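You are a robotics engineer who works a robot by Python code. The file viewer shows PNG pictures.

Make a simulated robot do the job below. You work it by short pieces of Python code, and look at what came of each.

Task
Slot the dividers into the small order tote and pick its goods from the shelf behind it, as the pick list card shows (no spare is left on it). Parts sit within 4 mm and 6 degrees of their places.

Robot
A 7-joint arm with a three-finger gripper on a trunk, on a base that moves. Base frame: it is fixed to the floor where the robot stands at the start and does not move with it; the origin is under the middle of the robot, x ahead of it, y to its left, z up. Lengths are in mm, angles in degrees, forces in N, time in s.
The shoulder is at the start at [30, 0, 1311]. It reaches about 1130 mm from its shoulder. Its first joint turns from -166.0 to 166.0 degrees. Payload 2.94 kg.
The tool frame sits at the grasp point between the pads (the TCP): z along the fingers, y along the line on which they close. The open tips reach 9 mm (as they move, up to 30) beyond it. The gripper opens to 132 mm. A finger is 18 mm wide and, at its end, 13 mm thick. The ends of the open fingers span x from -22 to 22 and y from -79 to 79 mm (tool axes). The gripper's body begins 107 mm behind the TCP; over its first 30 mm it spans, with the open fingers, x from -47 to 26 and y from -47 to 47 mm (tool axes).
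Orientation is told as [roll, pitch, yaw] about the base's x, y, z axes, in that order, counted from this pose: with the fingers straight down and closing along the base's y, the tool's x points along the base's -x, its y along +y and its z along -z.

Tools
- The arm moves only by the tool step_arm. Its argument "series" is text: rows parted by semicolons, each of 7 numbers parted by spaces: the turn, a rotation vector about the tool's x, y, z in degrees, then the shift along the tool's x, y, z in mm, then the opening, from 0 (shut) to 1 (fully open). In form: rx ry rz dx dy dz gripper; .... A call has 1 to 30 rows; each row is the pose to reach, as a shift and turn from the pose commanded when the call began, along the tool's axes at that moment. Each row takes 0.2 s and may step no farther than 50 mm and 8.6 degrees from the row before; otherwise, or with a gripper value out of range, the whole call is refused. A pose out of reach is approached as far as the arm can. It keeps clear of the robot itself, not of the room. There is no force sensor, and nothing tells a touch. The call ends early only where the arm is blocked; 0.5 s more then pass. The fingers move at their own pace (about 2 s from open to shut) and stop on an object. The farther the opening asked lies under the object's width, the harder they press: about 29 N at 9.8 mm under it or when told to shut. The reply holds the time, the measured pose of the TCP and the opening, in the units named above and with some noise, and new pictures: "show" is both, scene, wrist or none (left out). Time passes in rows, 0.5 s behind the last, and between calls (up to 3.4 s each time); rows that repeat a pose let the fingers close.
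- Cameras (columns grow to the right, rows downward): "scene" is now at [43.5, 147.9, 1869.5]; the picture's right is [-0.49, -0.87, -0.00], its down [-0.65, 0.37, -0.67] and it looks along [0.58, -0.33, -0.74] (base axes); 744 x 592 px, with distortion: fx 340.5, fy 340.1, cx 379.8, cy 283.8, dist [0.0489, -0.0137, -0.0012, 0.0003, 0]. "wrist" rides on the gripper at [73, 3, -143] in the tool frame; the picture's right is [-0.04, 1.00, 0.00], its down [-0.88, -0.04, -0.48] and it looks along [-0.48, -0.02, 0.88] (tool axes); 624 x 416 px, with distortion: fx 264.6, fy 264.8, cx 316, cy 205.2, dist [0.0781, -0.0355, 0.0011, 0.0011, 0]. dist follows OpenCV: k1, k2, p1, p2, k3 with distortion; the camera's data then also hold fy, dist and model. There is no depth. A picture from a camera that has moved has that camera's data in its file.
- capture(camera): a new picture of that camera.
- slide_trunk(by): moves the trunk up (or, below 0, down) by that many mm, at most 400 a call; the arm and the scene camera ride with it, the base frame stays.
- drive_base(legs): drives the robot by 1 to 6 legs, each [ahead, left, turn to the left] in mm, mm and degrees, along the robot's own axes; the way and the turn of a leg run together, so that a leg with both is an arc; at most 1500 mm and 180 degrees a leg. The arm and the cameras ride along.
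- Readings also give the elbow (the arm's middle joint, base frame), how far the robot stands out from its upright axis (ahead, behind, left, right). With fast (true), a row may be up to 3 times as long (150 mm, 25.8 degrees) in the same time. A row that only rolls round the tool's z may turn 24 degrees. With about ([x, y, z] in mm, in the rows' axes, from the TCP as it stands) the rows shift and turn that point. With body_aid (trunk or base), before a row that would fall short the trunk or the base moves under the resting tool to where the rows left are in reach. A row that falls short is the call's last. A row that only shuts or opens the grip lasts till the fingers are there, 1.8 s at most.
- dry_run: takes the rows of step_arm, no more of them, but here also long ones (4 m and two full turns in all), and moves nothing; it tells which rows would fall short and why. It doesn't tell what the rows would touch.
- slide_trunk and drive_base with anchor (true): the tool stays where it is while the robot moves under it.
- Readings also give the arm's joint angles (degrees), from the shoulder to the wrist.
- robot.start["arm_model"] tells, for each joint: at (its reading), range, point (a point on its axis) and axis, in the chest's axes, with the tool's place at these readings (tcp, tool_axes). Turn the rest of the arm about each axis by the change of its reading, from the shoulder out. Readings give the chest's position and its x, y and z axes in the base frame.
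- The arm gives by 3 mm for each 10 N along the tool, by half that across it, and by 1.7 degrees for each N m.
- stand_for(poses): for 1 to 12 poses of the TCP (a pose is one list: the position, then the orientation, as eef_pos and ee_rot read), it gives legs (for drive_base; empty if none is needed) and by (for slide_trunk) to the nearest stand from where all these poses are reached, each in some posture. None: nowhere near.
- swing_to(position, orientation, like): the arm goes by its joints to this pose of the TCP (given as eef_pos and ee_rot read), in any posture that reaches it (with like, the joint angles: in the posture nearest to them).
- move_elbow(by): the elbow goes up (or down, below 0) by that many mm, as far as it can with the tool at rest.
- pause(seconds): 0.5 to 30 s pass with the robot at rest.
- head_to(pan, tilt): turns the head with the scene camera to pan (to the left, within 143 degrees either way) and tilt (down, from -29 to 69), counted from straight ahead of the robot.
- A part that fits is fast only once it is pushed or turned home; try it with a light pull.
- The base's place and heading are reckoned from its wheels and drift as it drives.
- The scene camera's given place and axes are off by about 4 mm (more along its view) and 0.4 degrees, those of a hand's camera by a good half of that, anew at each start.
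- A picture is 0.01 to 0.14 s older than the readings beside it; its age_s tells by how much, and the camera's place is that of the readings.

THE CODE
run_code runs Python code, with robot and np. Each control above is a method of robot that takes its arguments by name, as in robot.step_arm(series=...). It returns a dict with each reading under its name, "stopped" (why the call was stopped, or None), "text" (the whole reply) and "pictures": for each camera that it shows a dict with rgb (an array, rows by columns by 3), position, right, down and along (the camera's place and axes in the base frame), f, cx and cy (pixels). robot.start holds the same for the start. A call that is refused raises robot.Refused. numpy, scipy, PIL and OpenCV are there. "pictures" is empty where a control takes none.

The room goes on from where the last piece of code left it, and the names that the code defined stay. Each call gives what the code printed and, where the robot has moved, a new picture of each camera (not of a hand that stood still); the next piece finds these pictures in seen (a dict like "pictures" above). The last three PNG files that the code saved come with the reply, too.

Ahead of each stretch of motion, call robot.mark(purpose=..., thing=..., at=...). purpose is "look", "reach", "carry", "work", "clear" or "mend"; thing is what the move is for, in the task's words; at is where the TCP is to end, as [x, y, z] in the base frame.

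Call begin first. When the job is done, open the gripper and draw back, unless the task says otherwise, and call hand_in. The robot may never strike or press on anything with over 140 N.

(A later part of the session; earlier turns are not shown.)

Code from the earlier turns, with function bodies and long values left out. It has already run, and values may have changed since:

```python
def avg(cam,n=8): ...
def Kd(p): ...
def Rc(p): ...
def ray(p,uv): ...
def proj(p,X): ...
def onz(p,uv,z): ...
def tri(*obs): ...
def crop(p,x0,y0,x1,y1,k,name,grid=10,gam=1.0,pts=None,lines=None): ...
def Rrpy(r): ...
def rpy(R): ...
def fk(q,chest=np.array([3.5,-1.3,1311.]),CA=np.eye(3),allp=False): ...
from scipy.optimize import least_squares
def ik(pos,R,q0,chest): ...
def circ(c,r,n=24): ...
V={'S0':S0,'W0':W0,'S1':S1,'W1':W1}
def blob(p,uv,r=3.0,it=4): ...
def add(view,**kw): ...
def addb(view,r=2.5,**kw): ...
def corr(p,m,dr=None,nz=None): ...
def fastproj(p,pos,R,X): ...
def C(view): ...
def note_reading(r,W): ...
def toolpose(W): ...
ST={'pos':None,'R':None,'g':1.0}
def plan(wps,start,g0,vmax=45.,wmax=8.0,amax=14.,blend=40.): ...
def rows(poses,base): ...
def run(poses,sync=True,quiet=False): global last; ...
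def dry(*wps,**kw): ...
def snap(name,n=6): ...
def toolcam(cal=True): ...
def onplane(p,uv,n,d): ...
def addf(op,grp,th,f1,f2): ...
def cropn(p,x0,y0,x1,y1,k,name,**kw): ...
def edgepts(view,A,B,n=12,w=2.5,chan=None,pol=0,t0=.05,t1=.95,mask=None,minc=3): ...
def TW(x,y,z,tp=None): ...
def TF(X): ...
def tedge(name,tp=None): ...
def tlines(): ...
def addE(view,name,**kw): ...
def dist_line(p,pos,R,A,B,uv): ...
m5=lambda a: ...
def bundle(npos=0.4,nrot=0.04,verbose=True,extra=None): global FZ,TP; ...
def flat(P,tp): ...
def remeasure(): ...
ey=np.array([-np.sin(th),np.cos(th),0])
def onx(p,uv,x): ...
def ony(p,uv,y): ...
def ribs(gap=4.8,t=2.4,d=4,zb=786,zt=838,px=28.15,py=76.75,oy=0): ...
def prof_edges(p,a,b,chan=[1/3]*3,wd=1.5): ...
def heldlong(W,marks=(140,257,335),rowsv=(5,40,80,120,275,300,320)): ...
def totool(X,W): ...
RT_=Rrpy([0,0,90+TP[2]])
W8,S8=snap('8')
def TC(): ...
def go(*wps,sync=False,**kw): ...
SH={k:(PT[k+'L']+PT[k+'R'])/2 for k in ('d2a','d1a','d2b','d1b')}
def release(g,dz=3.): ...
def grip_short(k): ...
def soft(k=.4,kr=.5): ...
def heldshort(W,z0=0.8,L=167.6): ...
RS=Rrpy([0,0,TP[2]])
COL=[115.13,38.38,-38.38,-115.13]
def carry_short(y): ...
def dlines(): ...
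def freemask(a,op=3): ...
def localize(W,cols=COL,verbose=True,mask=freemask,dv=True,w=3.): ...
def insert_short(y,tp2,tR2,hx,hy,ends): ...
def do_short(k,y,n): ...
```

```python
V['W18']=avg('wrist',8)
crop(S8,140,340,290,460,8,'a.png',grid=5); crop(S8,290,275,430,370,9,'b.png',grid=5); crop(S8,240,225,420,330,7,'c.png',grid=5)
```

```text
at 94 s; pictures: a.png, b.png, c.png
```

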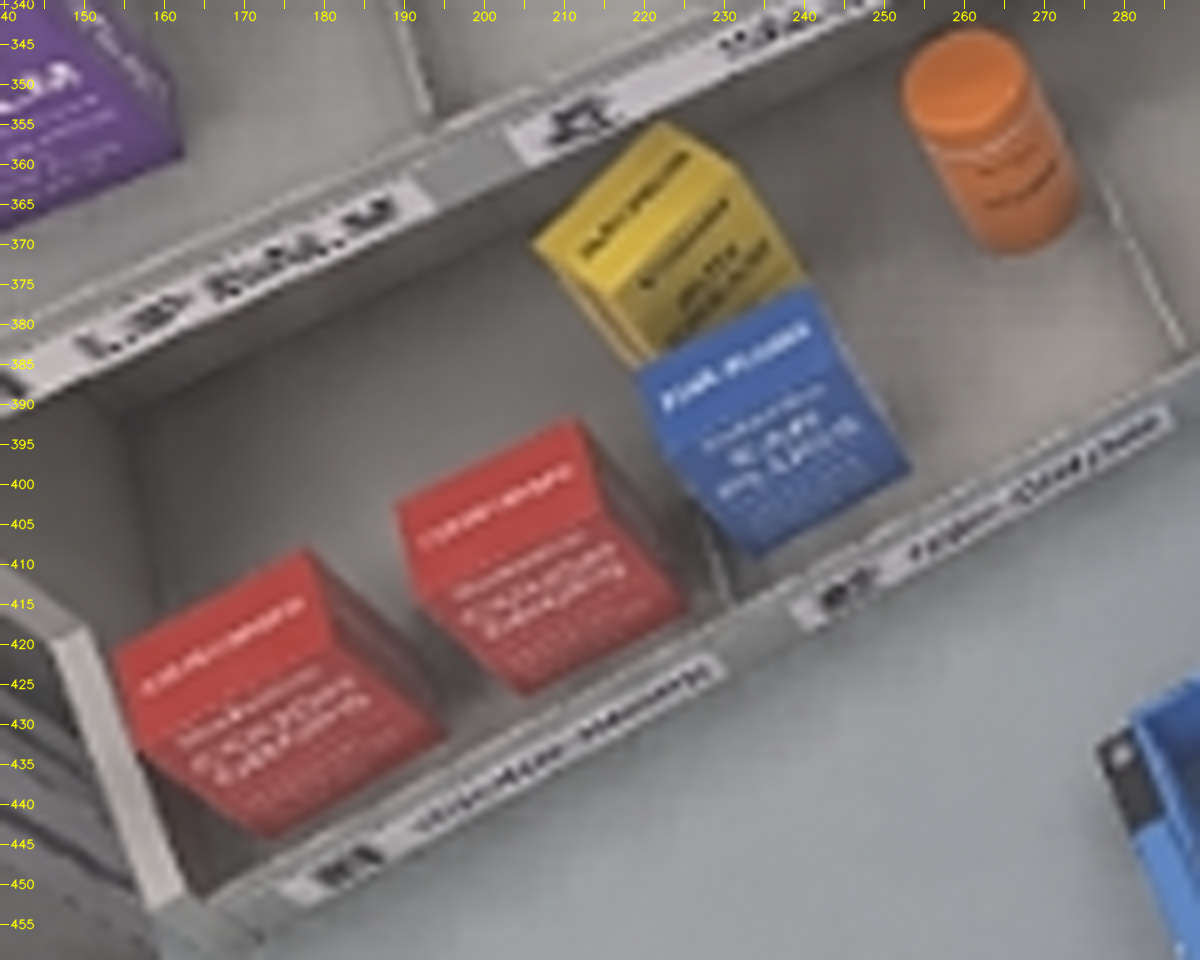

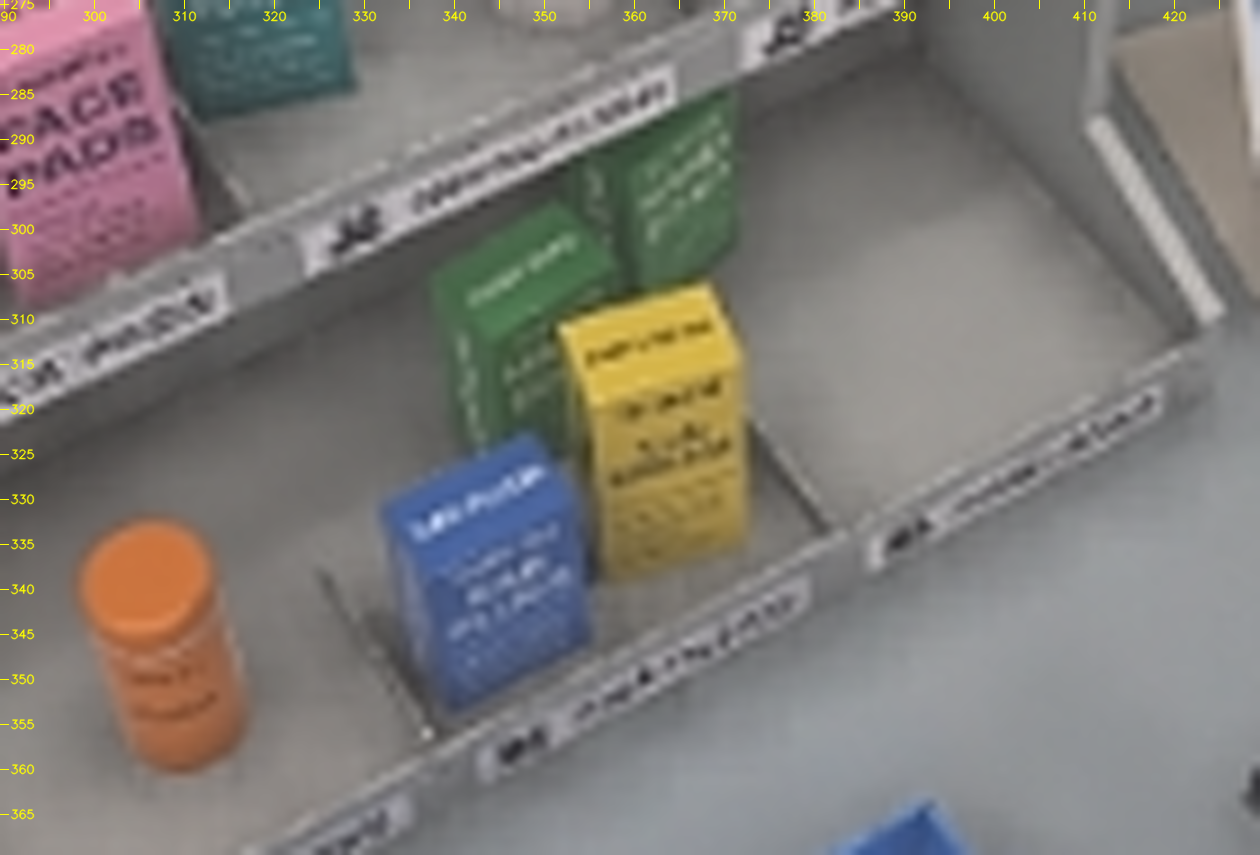

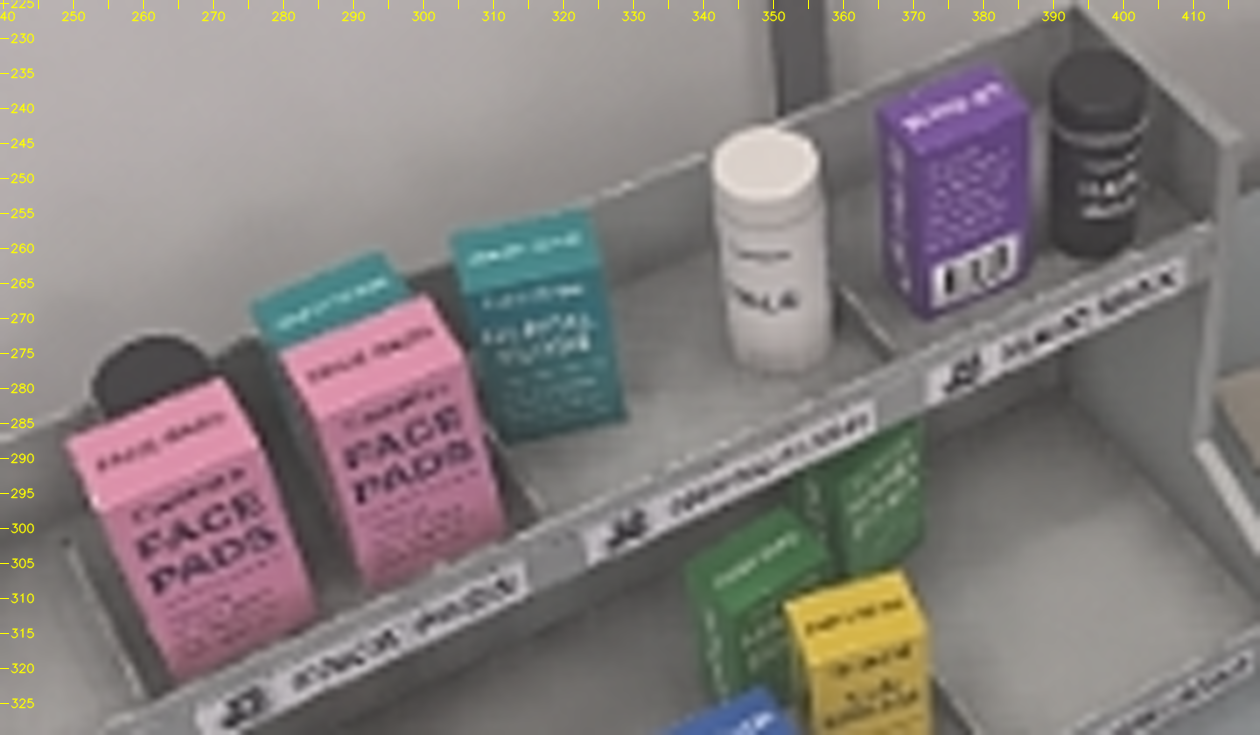

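```python
crop(V['W2'],0,170,230,416,5,'a.png',grid=10); crop(V['W5'],0,0,230,416,3,'b.png',grid=10); crop(V['W1'],330,190,624,390,4,'c.png',grid=10)
```

```text
at 94 s; pictures: a.png, b.png, c.png
```

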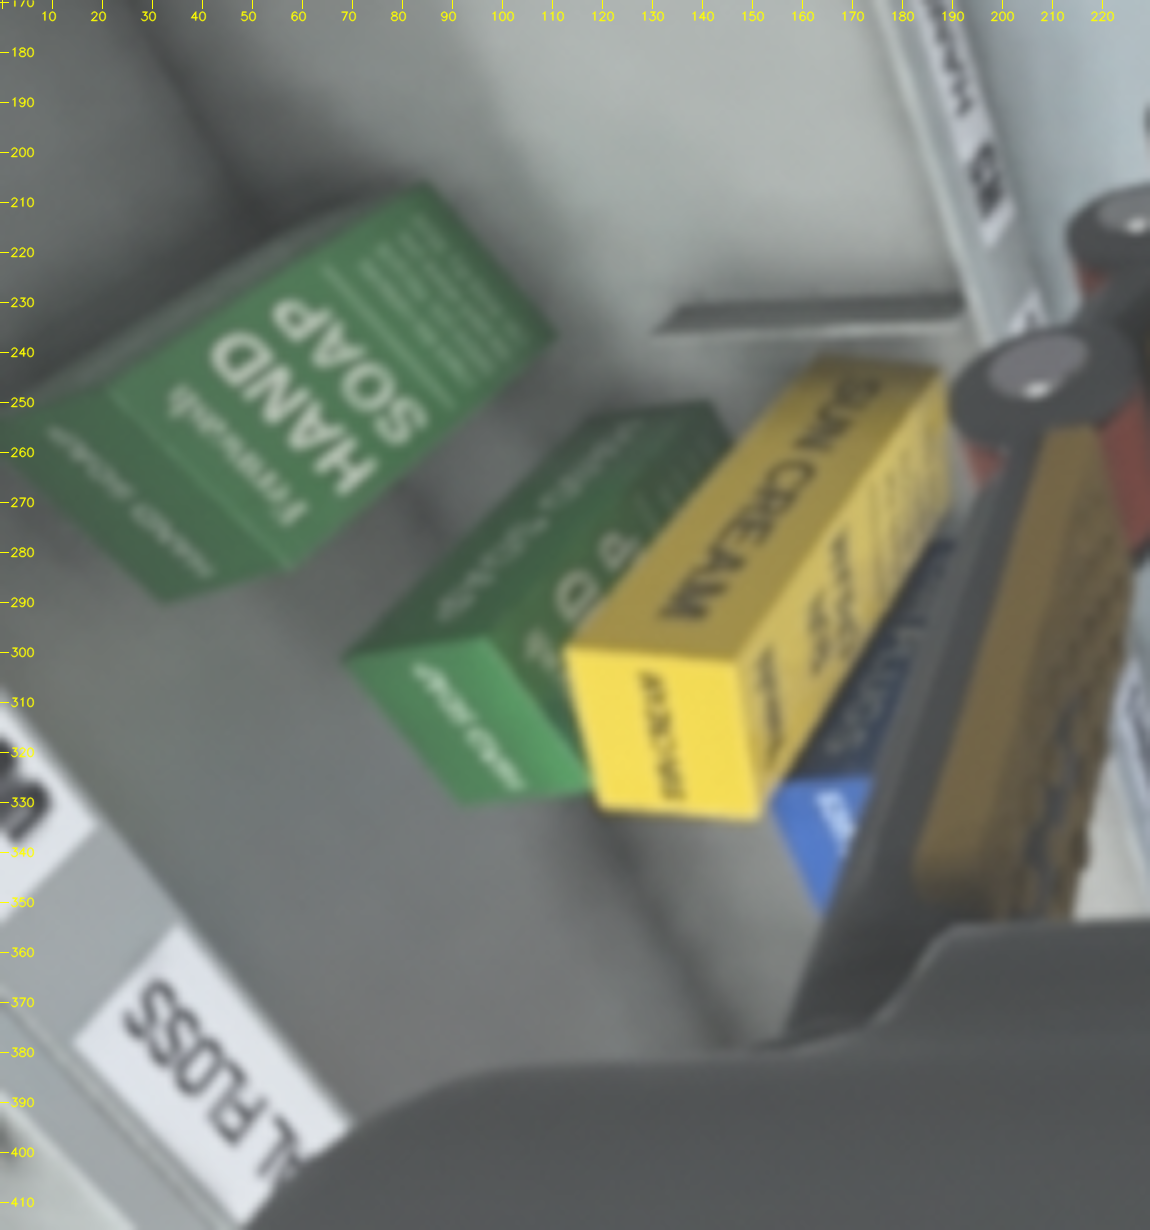

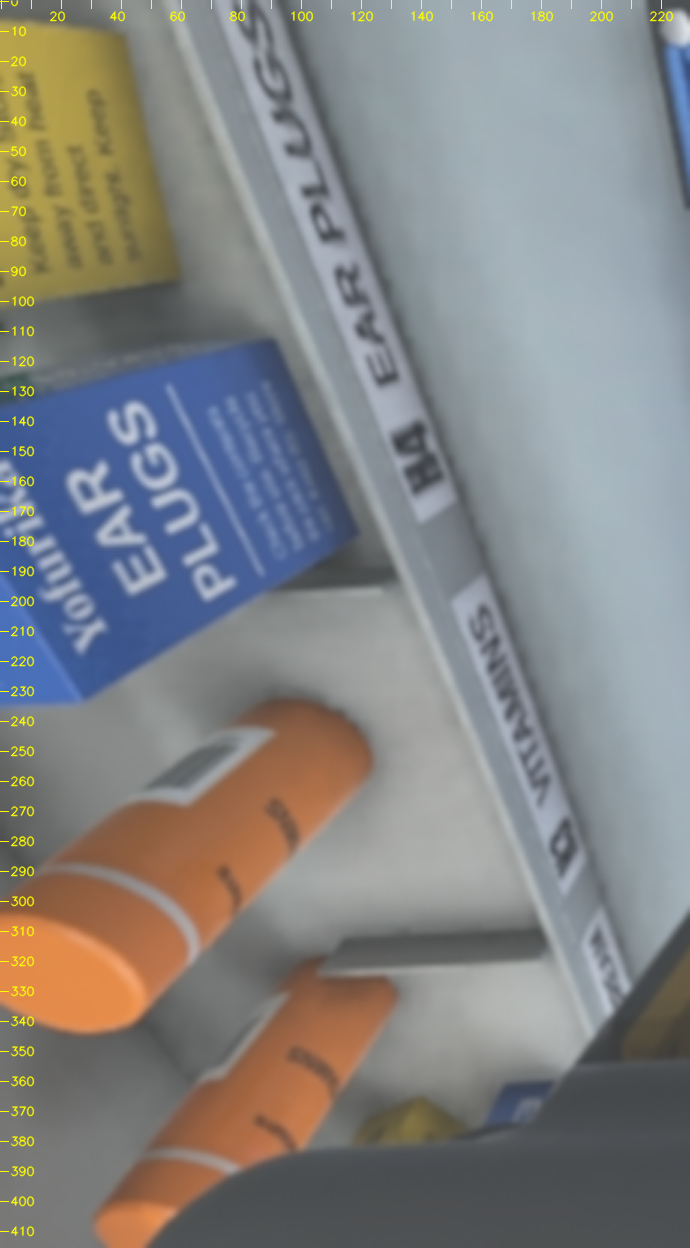

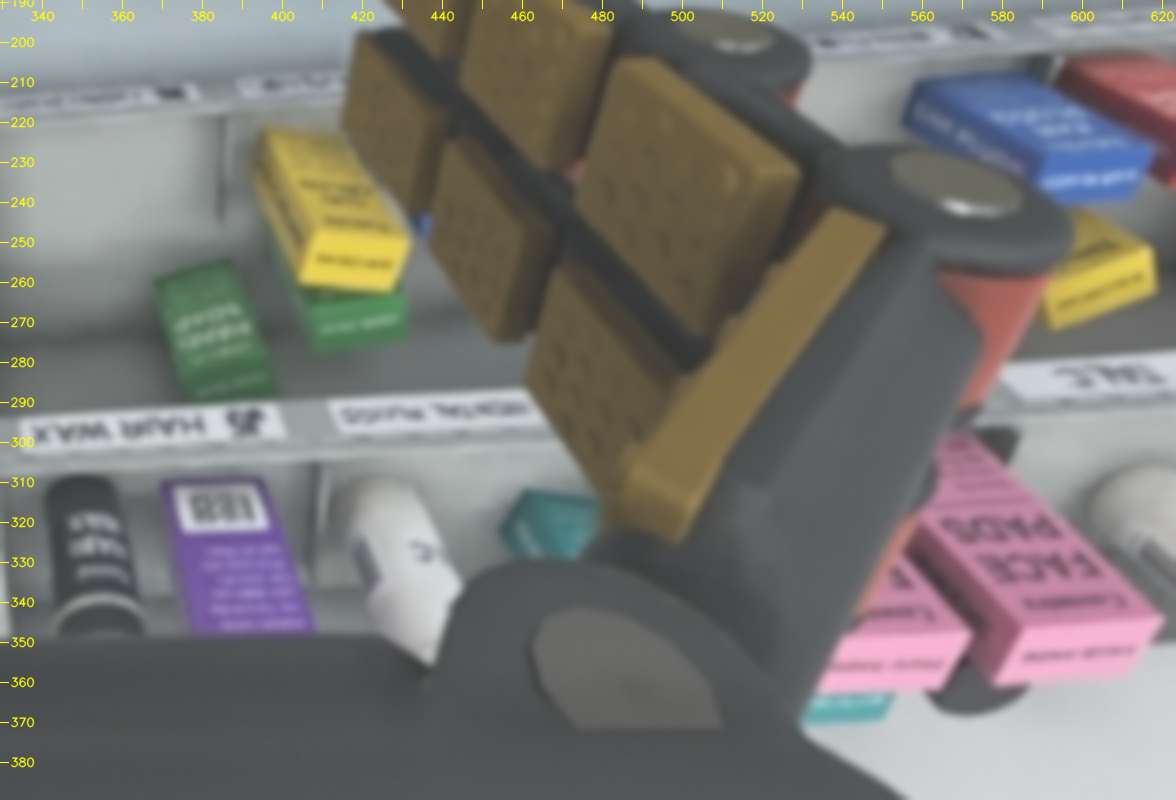

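```python
CL={}
def cl(view,obj,**kw):
    for k,uv in kw.items(): CL[(view,obj,k)]=uv
cl('S8','red1',tBL=(153.5,421),tBR=(177.7,407.8),tFR=(181,418.5),tFL=(156.7,432.3),bFL=(173.3,444.7),bFR=(195.3,431.5))
cl('S8','red2',tBL=(188.6,402.6),tBR=(211.7,391.3),tFR=(215.2,402),tFL=(191,413.7),bFL=(205,426.7),bFR=(225.7,415.3))
cl('S8','blu1',tBL=(218.8,385.6),tBR=(240.6,375),tFR=(244.5,385),tFL=(222.3,396),bFL=(233.7,409.3),bFR=(253.5,398))
cl('S8','yel1',tBL=(205.7,370),tBR=(222.2,354.4),tFR=(231.5,360.4),tFL=(214.5,376))
cl('S8','blu2',tBL=(331.7,330.5),tBR=(348.7,322.5),tFR=(353.8,330.3),tFL=(336.3,338.8),bFL=(339.5,353.7),bFR=(355.4,345))
cl('S8','yel2',tBL=(351.4,310.6),tBR=(368.4,305.9),tFR=(372,314.3),tFL=(355,319.8),bFL=(356.7,339.3),bFR=(372.5,334.8))
cl('S8','grn1',tBL=(337.4,305),tBR=(351,296.8),tFR=(358.3,303),tFL=(343.2,311.6)); cl('S8','grn2',bFR=(371.6,301.5))
cl('S8','pnk1',tBL=(249,286.8),tBR=(271.4,278.5),tFR=(275.3,288),tFL=(252.8,297.3))
cl('S8','pnk2',tBL=(279.5,274.2),tBR=(300.3,266.5),tFR=(305.3,275.5),tFL=(284.3,284))
cl('S8','tea1',tBL=(275,267.6),tBR=(294,260.4))
cl('S8','tea2',tBL=(303.8,257.6),tBR=(323.5,254.3),tFR=(325.2,262.7),tFL=(305.3,266.7),bFR=(329.2,284.6),bFL=(311.8,288))
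cl('S8','lip2',tBL=(364.8,240),tBR=(380.8,233.8),tFR=(386.7,240.3),tFL=(370,247),bFL=(371.7,270.6),bFR=(386.7,263.6),bBL=(366.3,262.7))
cl('S1','lip1',tBL=(112.3,335.3),tBR=(139.7,325.5),tFR=(141.5,336),tFL=(113,347),bFL=(138,369.5),bFR=(162.7,358.3))
cl('W2','yel2',tBR=(112.5,299.3),tFR=(146.7,302),tFL=(151.5,333.7),tBL=(119.8,331.7),bFR=(187.7,243),bBR=(163.5,240.5))
cl('W2','grn1',tBR=(67.7,301.3),tFR=(96.7,297),tBL=(92.5,330.7),bFR=(141.5,249.8),bBR=(119,252))
cl('W2','grn2',bFR=(85,205.3),bFL=(111,236.3),tFL=(57.5,283.7),tBL=(32,290.3),tFR=(21,246.7)); cl('W2','blu2',tBR=(153,326))
cl('W5','yel2',bFR=(41,10.5),bFL=(59.7,93)); cl('W5','blu2',bFR=(91.5,112.5),bFL=(119,177.7),tFL=(27.5,233.3))
cl('W1','yel2',tFR=(407.3,250),tFL=(432.5,249.3),tBL=(428,262.3),tBR=(403.8,261),bFR=(395.3,221.3)); cl('W1','grn1',tBR=(407.5,277.7),tBL=(431,273.5))
cl('W1','blu1',tFL=(617.5,225),tBL=(613,237),tFR=(591,227.5),bFR=(558.5,209),bFL=(583,207.3),bBR=(555,219.7))
cl('W1','yel1',tBR=(592.3,271.7),tBL=(619,262),tFL=(617.3,251),tFR=(590.5,261))
cl('W1','pnk1',tFR=(584,347.5),tFL=(620.3,343.7),tBL=(613,357.5),tBR=(578.5,361.3)); cl('W1','pnk2',tFL=(572.7,347.7),tBL=(566,361.3))
cl('W1','lip2',bFR=(370,309),bFL=(395,308.5)); cl('W1','red2',bFR=(595.5,204.5)); cl('W1','tea1',tBL=(551,369.5))
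cl('S0','red1',tBL=(231.3,350.3),tBR=(250.3,341),bFL=(245,374),bFR=(262.5,364)); cl('S0','red2',tBL=(259.3,336.7),tBR=(277,329.3),bFL=(270.3,361),bFR=(287,352.3))
cl('S0','blu1',tBL=(283.3,323.7),tBR=(301,316.5),bFL=(293,347.5),bFR=(309,338.7)); cl('S0','yel1',tBL=(271.3,311.5),tBR=(283.8,299.5),tFR=(292,304),tFL=(279,316.3))
cl('S0','lip1',tBL=(203.5,271.5),tBR=(225,265),bFL=(220,304.3),bFR=(240.3,296.3)); cl('W0','lip1',tBR=(597.5,391.5),bFR=(565,335.5),bFL=(590,335),bBR=(559.5,345),tFR=(605,381))
cl('S0','pnk1',tBL=(312,236.7),tBR=(329.7,230.3),tFR=(335.5,237),tFL=(316.5,244.5)); cl('S0','pnk2',tBL=(336.7,227.3),tBR=(354,220.7),tFR=(359.3,227),tFL=(341.7,234))
cl('S0','tea2',tBL=(354.7,215),tBR=(371.7,212),tFR=(374,218.7),bFR=(374.5,240.3)); cl('S0','tea1',tBL=(330.7,222.7),tBR=(346,216.5))
cl('S0','lip2',tBL=(406,200.3),tBR=(420,195),tFR=(426.3,200.5),tFL=(412,206.3),bFL=(411,229.5))
# bottles: top centre and top rim left/right/near/far, bottom near point
cl('S8','ora1',tC=(260.2,349.6)); cl('S0','ora1',tC=(314.7,297)); cl('W0','ora1',tC=(447,293))
cl('S8','ora2',tC=(305.9,338.9)); cl('S0','ora2',tC=(353.5,289)); cl('W0','ora2',tC=(398,285.3))
cl('S1','tal1',tC=(205.3,299.7)); cl('S0','tal1',tC=(276.6,245.6))
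cl('S8','tal2',tC=(349,248)); cl('S0','tal2',tC=(393.5,206.5))
cl('S8','blk2',tC=(396.3,236.5)); cl('S0','blk2',tC=(434,198.5)); cl('S8','blk1',tC=(261.3,279)); cl('S0','blk1',tC=(319.3,231.3))
TIER=dict(red=0,blu=0,yel=0,grn=0,ora=0,lip=1,pnk=1,tea=1,tal=1,blk=1); CYL=('ora','tal','blk')
DIM={k:np.array([60.,35,110]) for k in TIER}; DIM['ora']=np.array([42.,42,110]);DIM['tal']=np.array([44.,44,115]);DIM['blk']=np.array([44.,44,105]); ZF=np.array([805.,1035.]); OBJ={}
def corner(o,dim,zf,k):
    z=zf+(dim[2] if k[0]=='t' else 0)
    if k[1]=='C': return np.array([o[0],o[1],z])
    a=(1 if k[1]=='B' else -1)*dim[1]/2; b=(1 if k[2]=='L' else -1)*dim[0]/2; c,s=np.cos(np.radians(o[2])),np.sin(np.radians(o[2]))
    return np.array([o[0]+c*a-s*b,o[1]+s*a+c*b,z])
def fitgoods(show=True):
    global ZF
    objs=sorted({k[1] for k in CL}); ty=sorted(DIM); cam={v:C(v) for v in {k[0] for k in CL}}; Rv={v:Rc(cam[v]) for v in cam}
    for o in objs:
        if o not in OBJ:
            (v,_,k),uv=[(a,b) for a,b in CL.items() if a[1]==o][0]; OBJ[o]=np.r_[onz(cam[v],uv,ZF[TIER[o[:3]]]+(110 if k[0]=='t' else 0))[:2],3]
    x0=np.r_[np.concatenate([OBJ[o] for o in objs]),np.concatenate([DIM[t] for t in ty]),ZF]; n=3*len(objs)
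    def f(x,sh=False):
        res=[(x[n:-2]-x0[n:-2])/100,(x[:n]-x0[:n])/500]
        for (v,o,k),uv in CL.items():
            i=objs.index(o); j=ty.index(o[:3]); X=corner(x[3*i:3*i+3],x[n+3*j:n+3*j+3],x[-2+TIER[o[:3]]],k)
            e=fastproj(cam[v],cam[v]['position'],Rv[v],X[None])[0]-uv; z=e/(.4 if v[0]=='S' else .7); res.append(z/(1+(z/2)**2)**.25)
            if sh and np.abs(e).max()>1.3: print(v,o,k,e)
        return np.concatenate(res)
    s=least_squares(f,x0,method='lm'); x=s.x; f(x,show)
    for i,o in enumerate(objs): OBJ[o]=x[3*i:3*i+3]
    for j,t in enumerate(ty): DIM[t]=x[n+3*j:n+3*j+3]
    ZF=x[-2:]
fitgoods(); print(ZF)
for t in DIM: print(t,DIM[t])
for o in OBJ: print(o,OBJ[o],TF(np.r_[OBJ[o][:2],ZF[TIER[o[:3]]]+DIM[o[:3]][2]]))
```

```text
S8 pnk1 tBL [-0.42  1.48]
S8 pnk2 tBL [-0.25  1.42]
W1 yel2 tFR [ 0.93 -2.47]
W1 blu1 tFL [1.02 2.86]
W1 blu1 tBL [-0.75  3.22]
W1 blu1 tFR [0.33 2.26]
W1 blu1 bBR [-0.31  1.47]
W1 yel1 tBR [0.17 1.31]
W1 yel1 tBL [0.25 1.64]
W1 yel1 tFL [1.12 1.73]
W1 yel1 tFR [0.43 1.53]
W1 pnk1 tFR [1.93 0.7 ]
W1 pnk1 tFL [0.93 2.25]
W1 pnk1 tBL [-0.82  1.55]
W1 pnk2 tFL [-0.66  1.7 ]
W1 pnk2 tBL [-1.34  0.97]
W1 red2 bFR [-1.46  0.72]
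[ 815.09 1041.02]
red [60.86 36.54 99.62]
blu [62.85 36.46 97.55]
yel [ 60.44  39.24 123.28]
grn [ 61.27  39.46 103.  ]
ora [ 42.    42.   101.77]
lip [ 59.16  37.88 107.44]
pnk [ 64.01  38.53 113.12]
tea [59.9  37.62 99.42]
tal [ 44.   44.  111.7]
blk [44.   44.   88.46]
blk1 [ 916.05 -113.98    3.  ] [ 394.05   67.68 1129.48]
blk2 [ 884.03 -555.47    3.  ] [ 338.33 -371.44 1129.48]
blu1 [763.56  72.95   3.11] [251.83 262.55 912.64]
blu2 [ 776.29 -289.62    2.07] [ 245.04 -100.18  912.64]
grn1 [ 864.27 -350.85    8.88] [ 329.6  -166.06  918.09]
grn2 [ 917.25 -433.04   17.28] [ 378.08 -250.97  918.09]
lip1 [867.11 222.32   0.95] [ 363.27  406.13 1148.47]
lip2 [ 883.23 -476.93    1.26] [ 341.75 -292.98 1148.47]
ora1 [836.97 -31.87   3.  ] [319.5  153.93 916.86]
ora2 [ 803.4  -171.03    3.  ] [278.49  16.78 916.86]
pnk1 [ 855.42 -106.05    2.3 ] [ 333.93   78.86 1154.14]
pnk2 [ 860.54 -193.96    2.4 ] [ 334.31   -9.19 1154.14]
red1 [748.32 245.92   5.82] [245.92 436.08 914.7 ]
red2 [752.82 157.91   1.67] [245.68 347.96 914.7 ]
tal1 [889.08  36.91   3.  ] [ 375.24  219.81 1152.73]
tal2 [ 887.28 -384.52    3.  ] [ 350.76 -200.91 1152.73]
tea1 [ 910.27 -192.35    4.81] [ 384.06  -10.26 1140.44]
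tea2 [ 901.32 -275.68  -14.39] [ 370.64  -92.99 1140.44]
yel1 [830.15  87.61  28.26] [319.12 273.61 938.36]
yel2 [ 794.22 -370.34   -9.1 ] [ 258.6  -181.75  938.36]
at 94 s; pictures: none, as the robot has not moved
```

```python
T=toolcam()
print('thumb outer',onplane(T,[(276.7,176),(259.5,192),(248.5,215),(232.7,247)],[1,0,0],9)+[0,11.8,0])
print('finger outer',onplane(T,[(350.5,154),(368,168),(379.5,187),(395,216)],[1,0,0],22)-[0,11.8,0])
print('thumb pad corners',onplane(T,[(296,171.5),(279,213.5),(271.5,236)],[1,0,0],9))
for n,obs in dict(
  J5lab=[('S0',(415,236)),('W0',(295.5,330)),('S1',(377.3,277.5)),('W1',(390,294))],
  J4lab=[('S0',(375.3,253.5)),('W0',(366.3,326.3)),('S1',(329,300))],
  J1lab=[('S0',(222.5,319.3)),('W0',(596,315.5)),('S1',(138,388.5))],
  J4labcornerLo=[('S8',(324.3,305.3)),('W0',(374,321.5)),('S0',(371.5,257))],
  J4labRlo=[('S8',(364.7,287.3)),('W2',(35,354.5)),('W0',(314,324.7))],
  J4labRhi=[('S8',(364.3,281.7)),('W2',(14,378)),('W0',(314.5,333.5))],
  notchR=[('S0',(442,249.7)),('W0',(248.5,290.5)),('S1',(411.5,288.3)),('W1',(322.8,258.7))],
  frontR=[('S0',(454,269)),('W0',(245.3,258.7)),('S1',(424,309.7)),('W1',(320,224))],
  notchL=[('S0',(224.7,351.3)),('S1',(148.5,419))],frontL=[('S0',(236.5,378)),('S1',(160.5,451.7))],
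  topL=[('S0',(196.5,310.3)),('S1',(100.5,384))],backL=[('S0',(188,281)),('S1',(96.7,344))],
  topR=[('S0',(449.5,206)),('S1',(414.7,243.7))],backR=[('S0',(428.3,191.3)),('S1',(393.3,225))],
  H5lab=[('S0',(424,290)),('W0',(295.5,246.8)),('S1',(390,334.3)),('W2',(196.5,205))],
  lowback=[('S0',(421,246)),('W0',(261,303)),('S1',(392,280.5))],
  ).items():
    X,e=tri(*[(C(v),uv) for v,uv in obs]); print(n,TF(X),np.abs(e).max().round(1))
def oblines(o,pose=None,zf=None):
    d=DIM[o[:3]]; pose=OBJ[o] if pose is None else pose; zf=ZF[TIER[o[:3]]] if zf is None else zf
    if o[:3] in CYL: return circ([pose[0],pose[1],zf+d[2]],d[0]/2,14)+circ([pose[0],pose[1],zf],d[0]/2,14)
    c=lambda k:corner(pose,d,zf,k); ks=['FL','FR','BR','BL']
    return [(c('t'+ks[i]),c('t'+ks[i-1])) for i in range(4)]+[(c('t'+k),c('b'+k)) for k in ks]+[(c('bFL'),c('bFR'))]
allL=lambda:[l for o in OBJ for l in oblines(o)]
crop(C('S8'),230,220,430,375,6,'a.png',lines=allL()); crop(C('S8'),90,280,290,460,6,'b.png',lines=allL()); crop(C('W5'),0,0,230,416,3,'c.png',lines=allL())
```

```text
thumb outer [[  9.   -12.07  20.64]
 [  9.   -19.01  -3.08]
 [  9.   -19.57 -29.2 ]
 [  9.   -20.27 -54.67]]
finger outer [[ 22.    12.58  20.5 ]
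 [ 22.    19.15  -5.13]
 [ 22.    20.14 -30.04]
 [ 22.    20.38 -56.18]]
thumb pad corners [[  9.   -11.57  27.52]
 [  9.   -16.36 -28.81]
 [  9.   -17.26 -47.93]]
J5lab [ 300.35 -270.18 1021.95] 0.9
J4lab [ 298.55  -90.58 1024.83] 0.2
J1lab [ 300.16  448.52 1023.23] 0.4
J4labcornerLo [ 292.13  -70.75 1019.79] 0.9
J4labRlo [ 296.9  -220.86 1011.96] 1.5
J4labRhi [ 298.27 -220.54 1036.16] 0.2
notchR [ 297.96 -422.95  878.99] 0.6
frontR [ 211.37 -423.83  835.75] 0.4
notchL [297.24 490.02 880.51] 0.1
frontL [208.92 490.19 841.82] 0.1
topL [ 303.6   493.2  1095.16] 0.1
backL [ 419.63  486.72 1106.11] 0.1
topR [ 304.16 -423.76 1097.46] 0.3
backR [ 431.12 -422.59 1091.73] 0.3
H5lab [ 210.18 -270.58  797.44] 0.9
lowback [ 425.74 -419.08  808.15] 1.3
at 94 s; pictures: a.png, b.png, c.png
```

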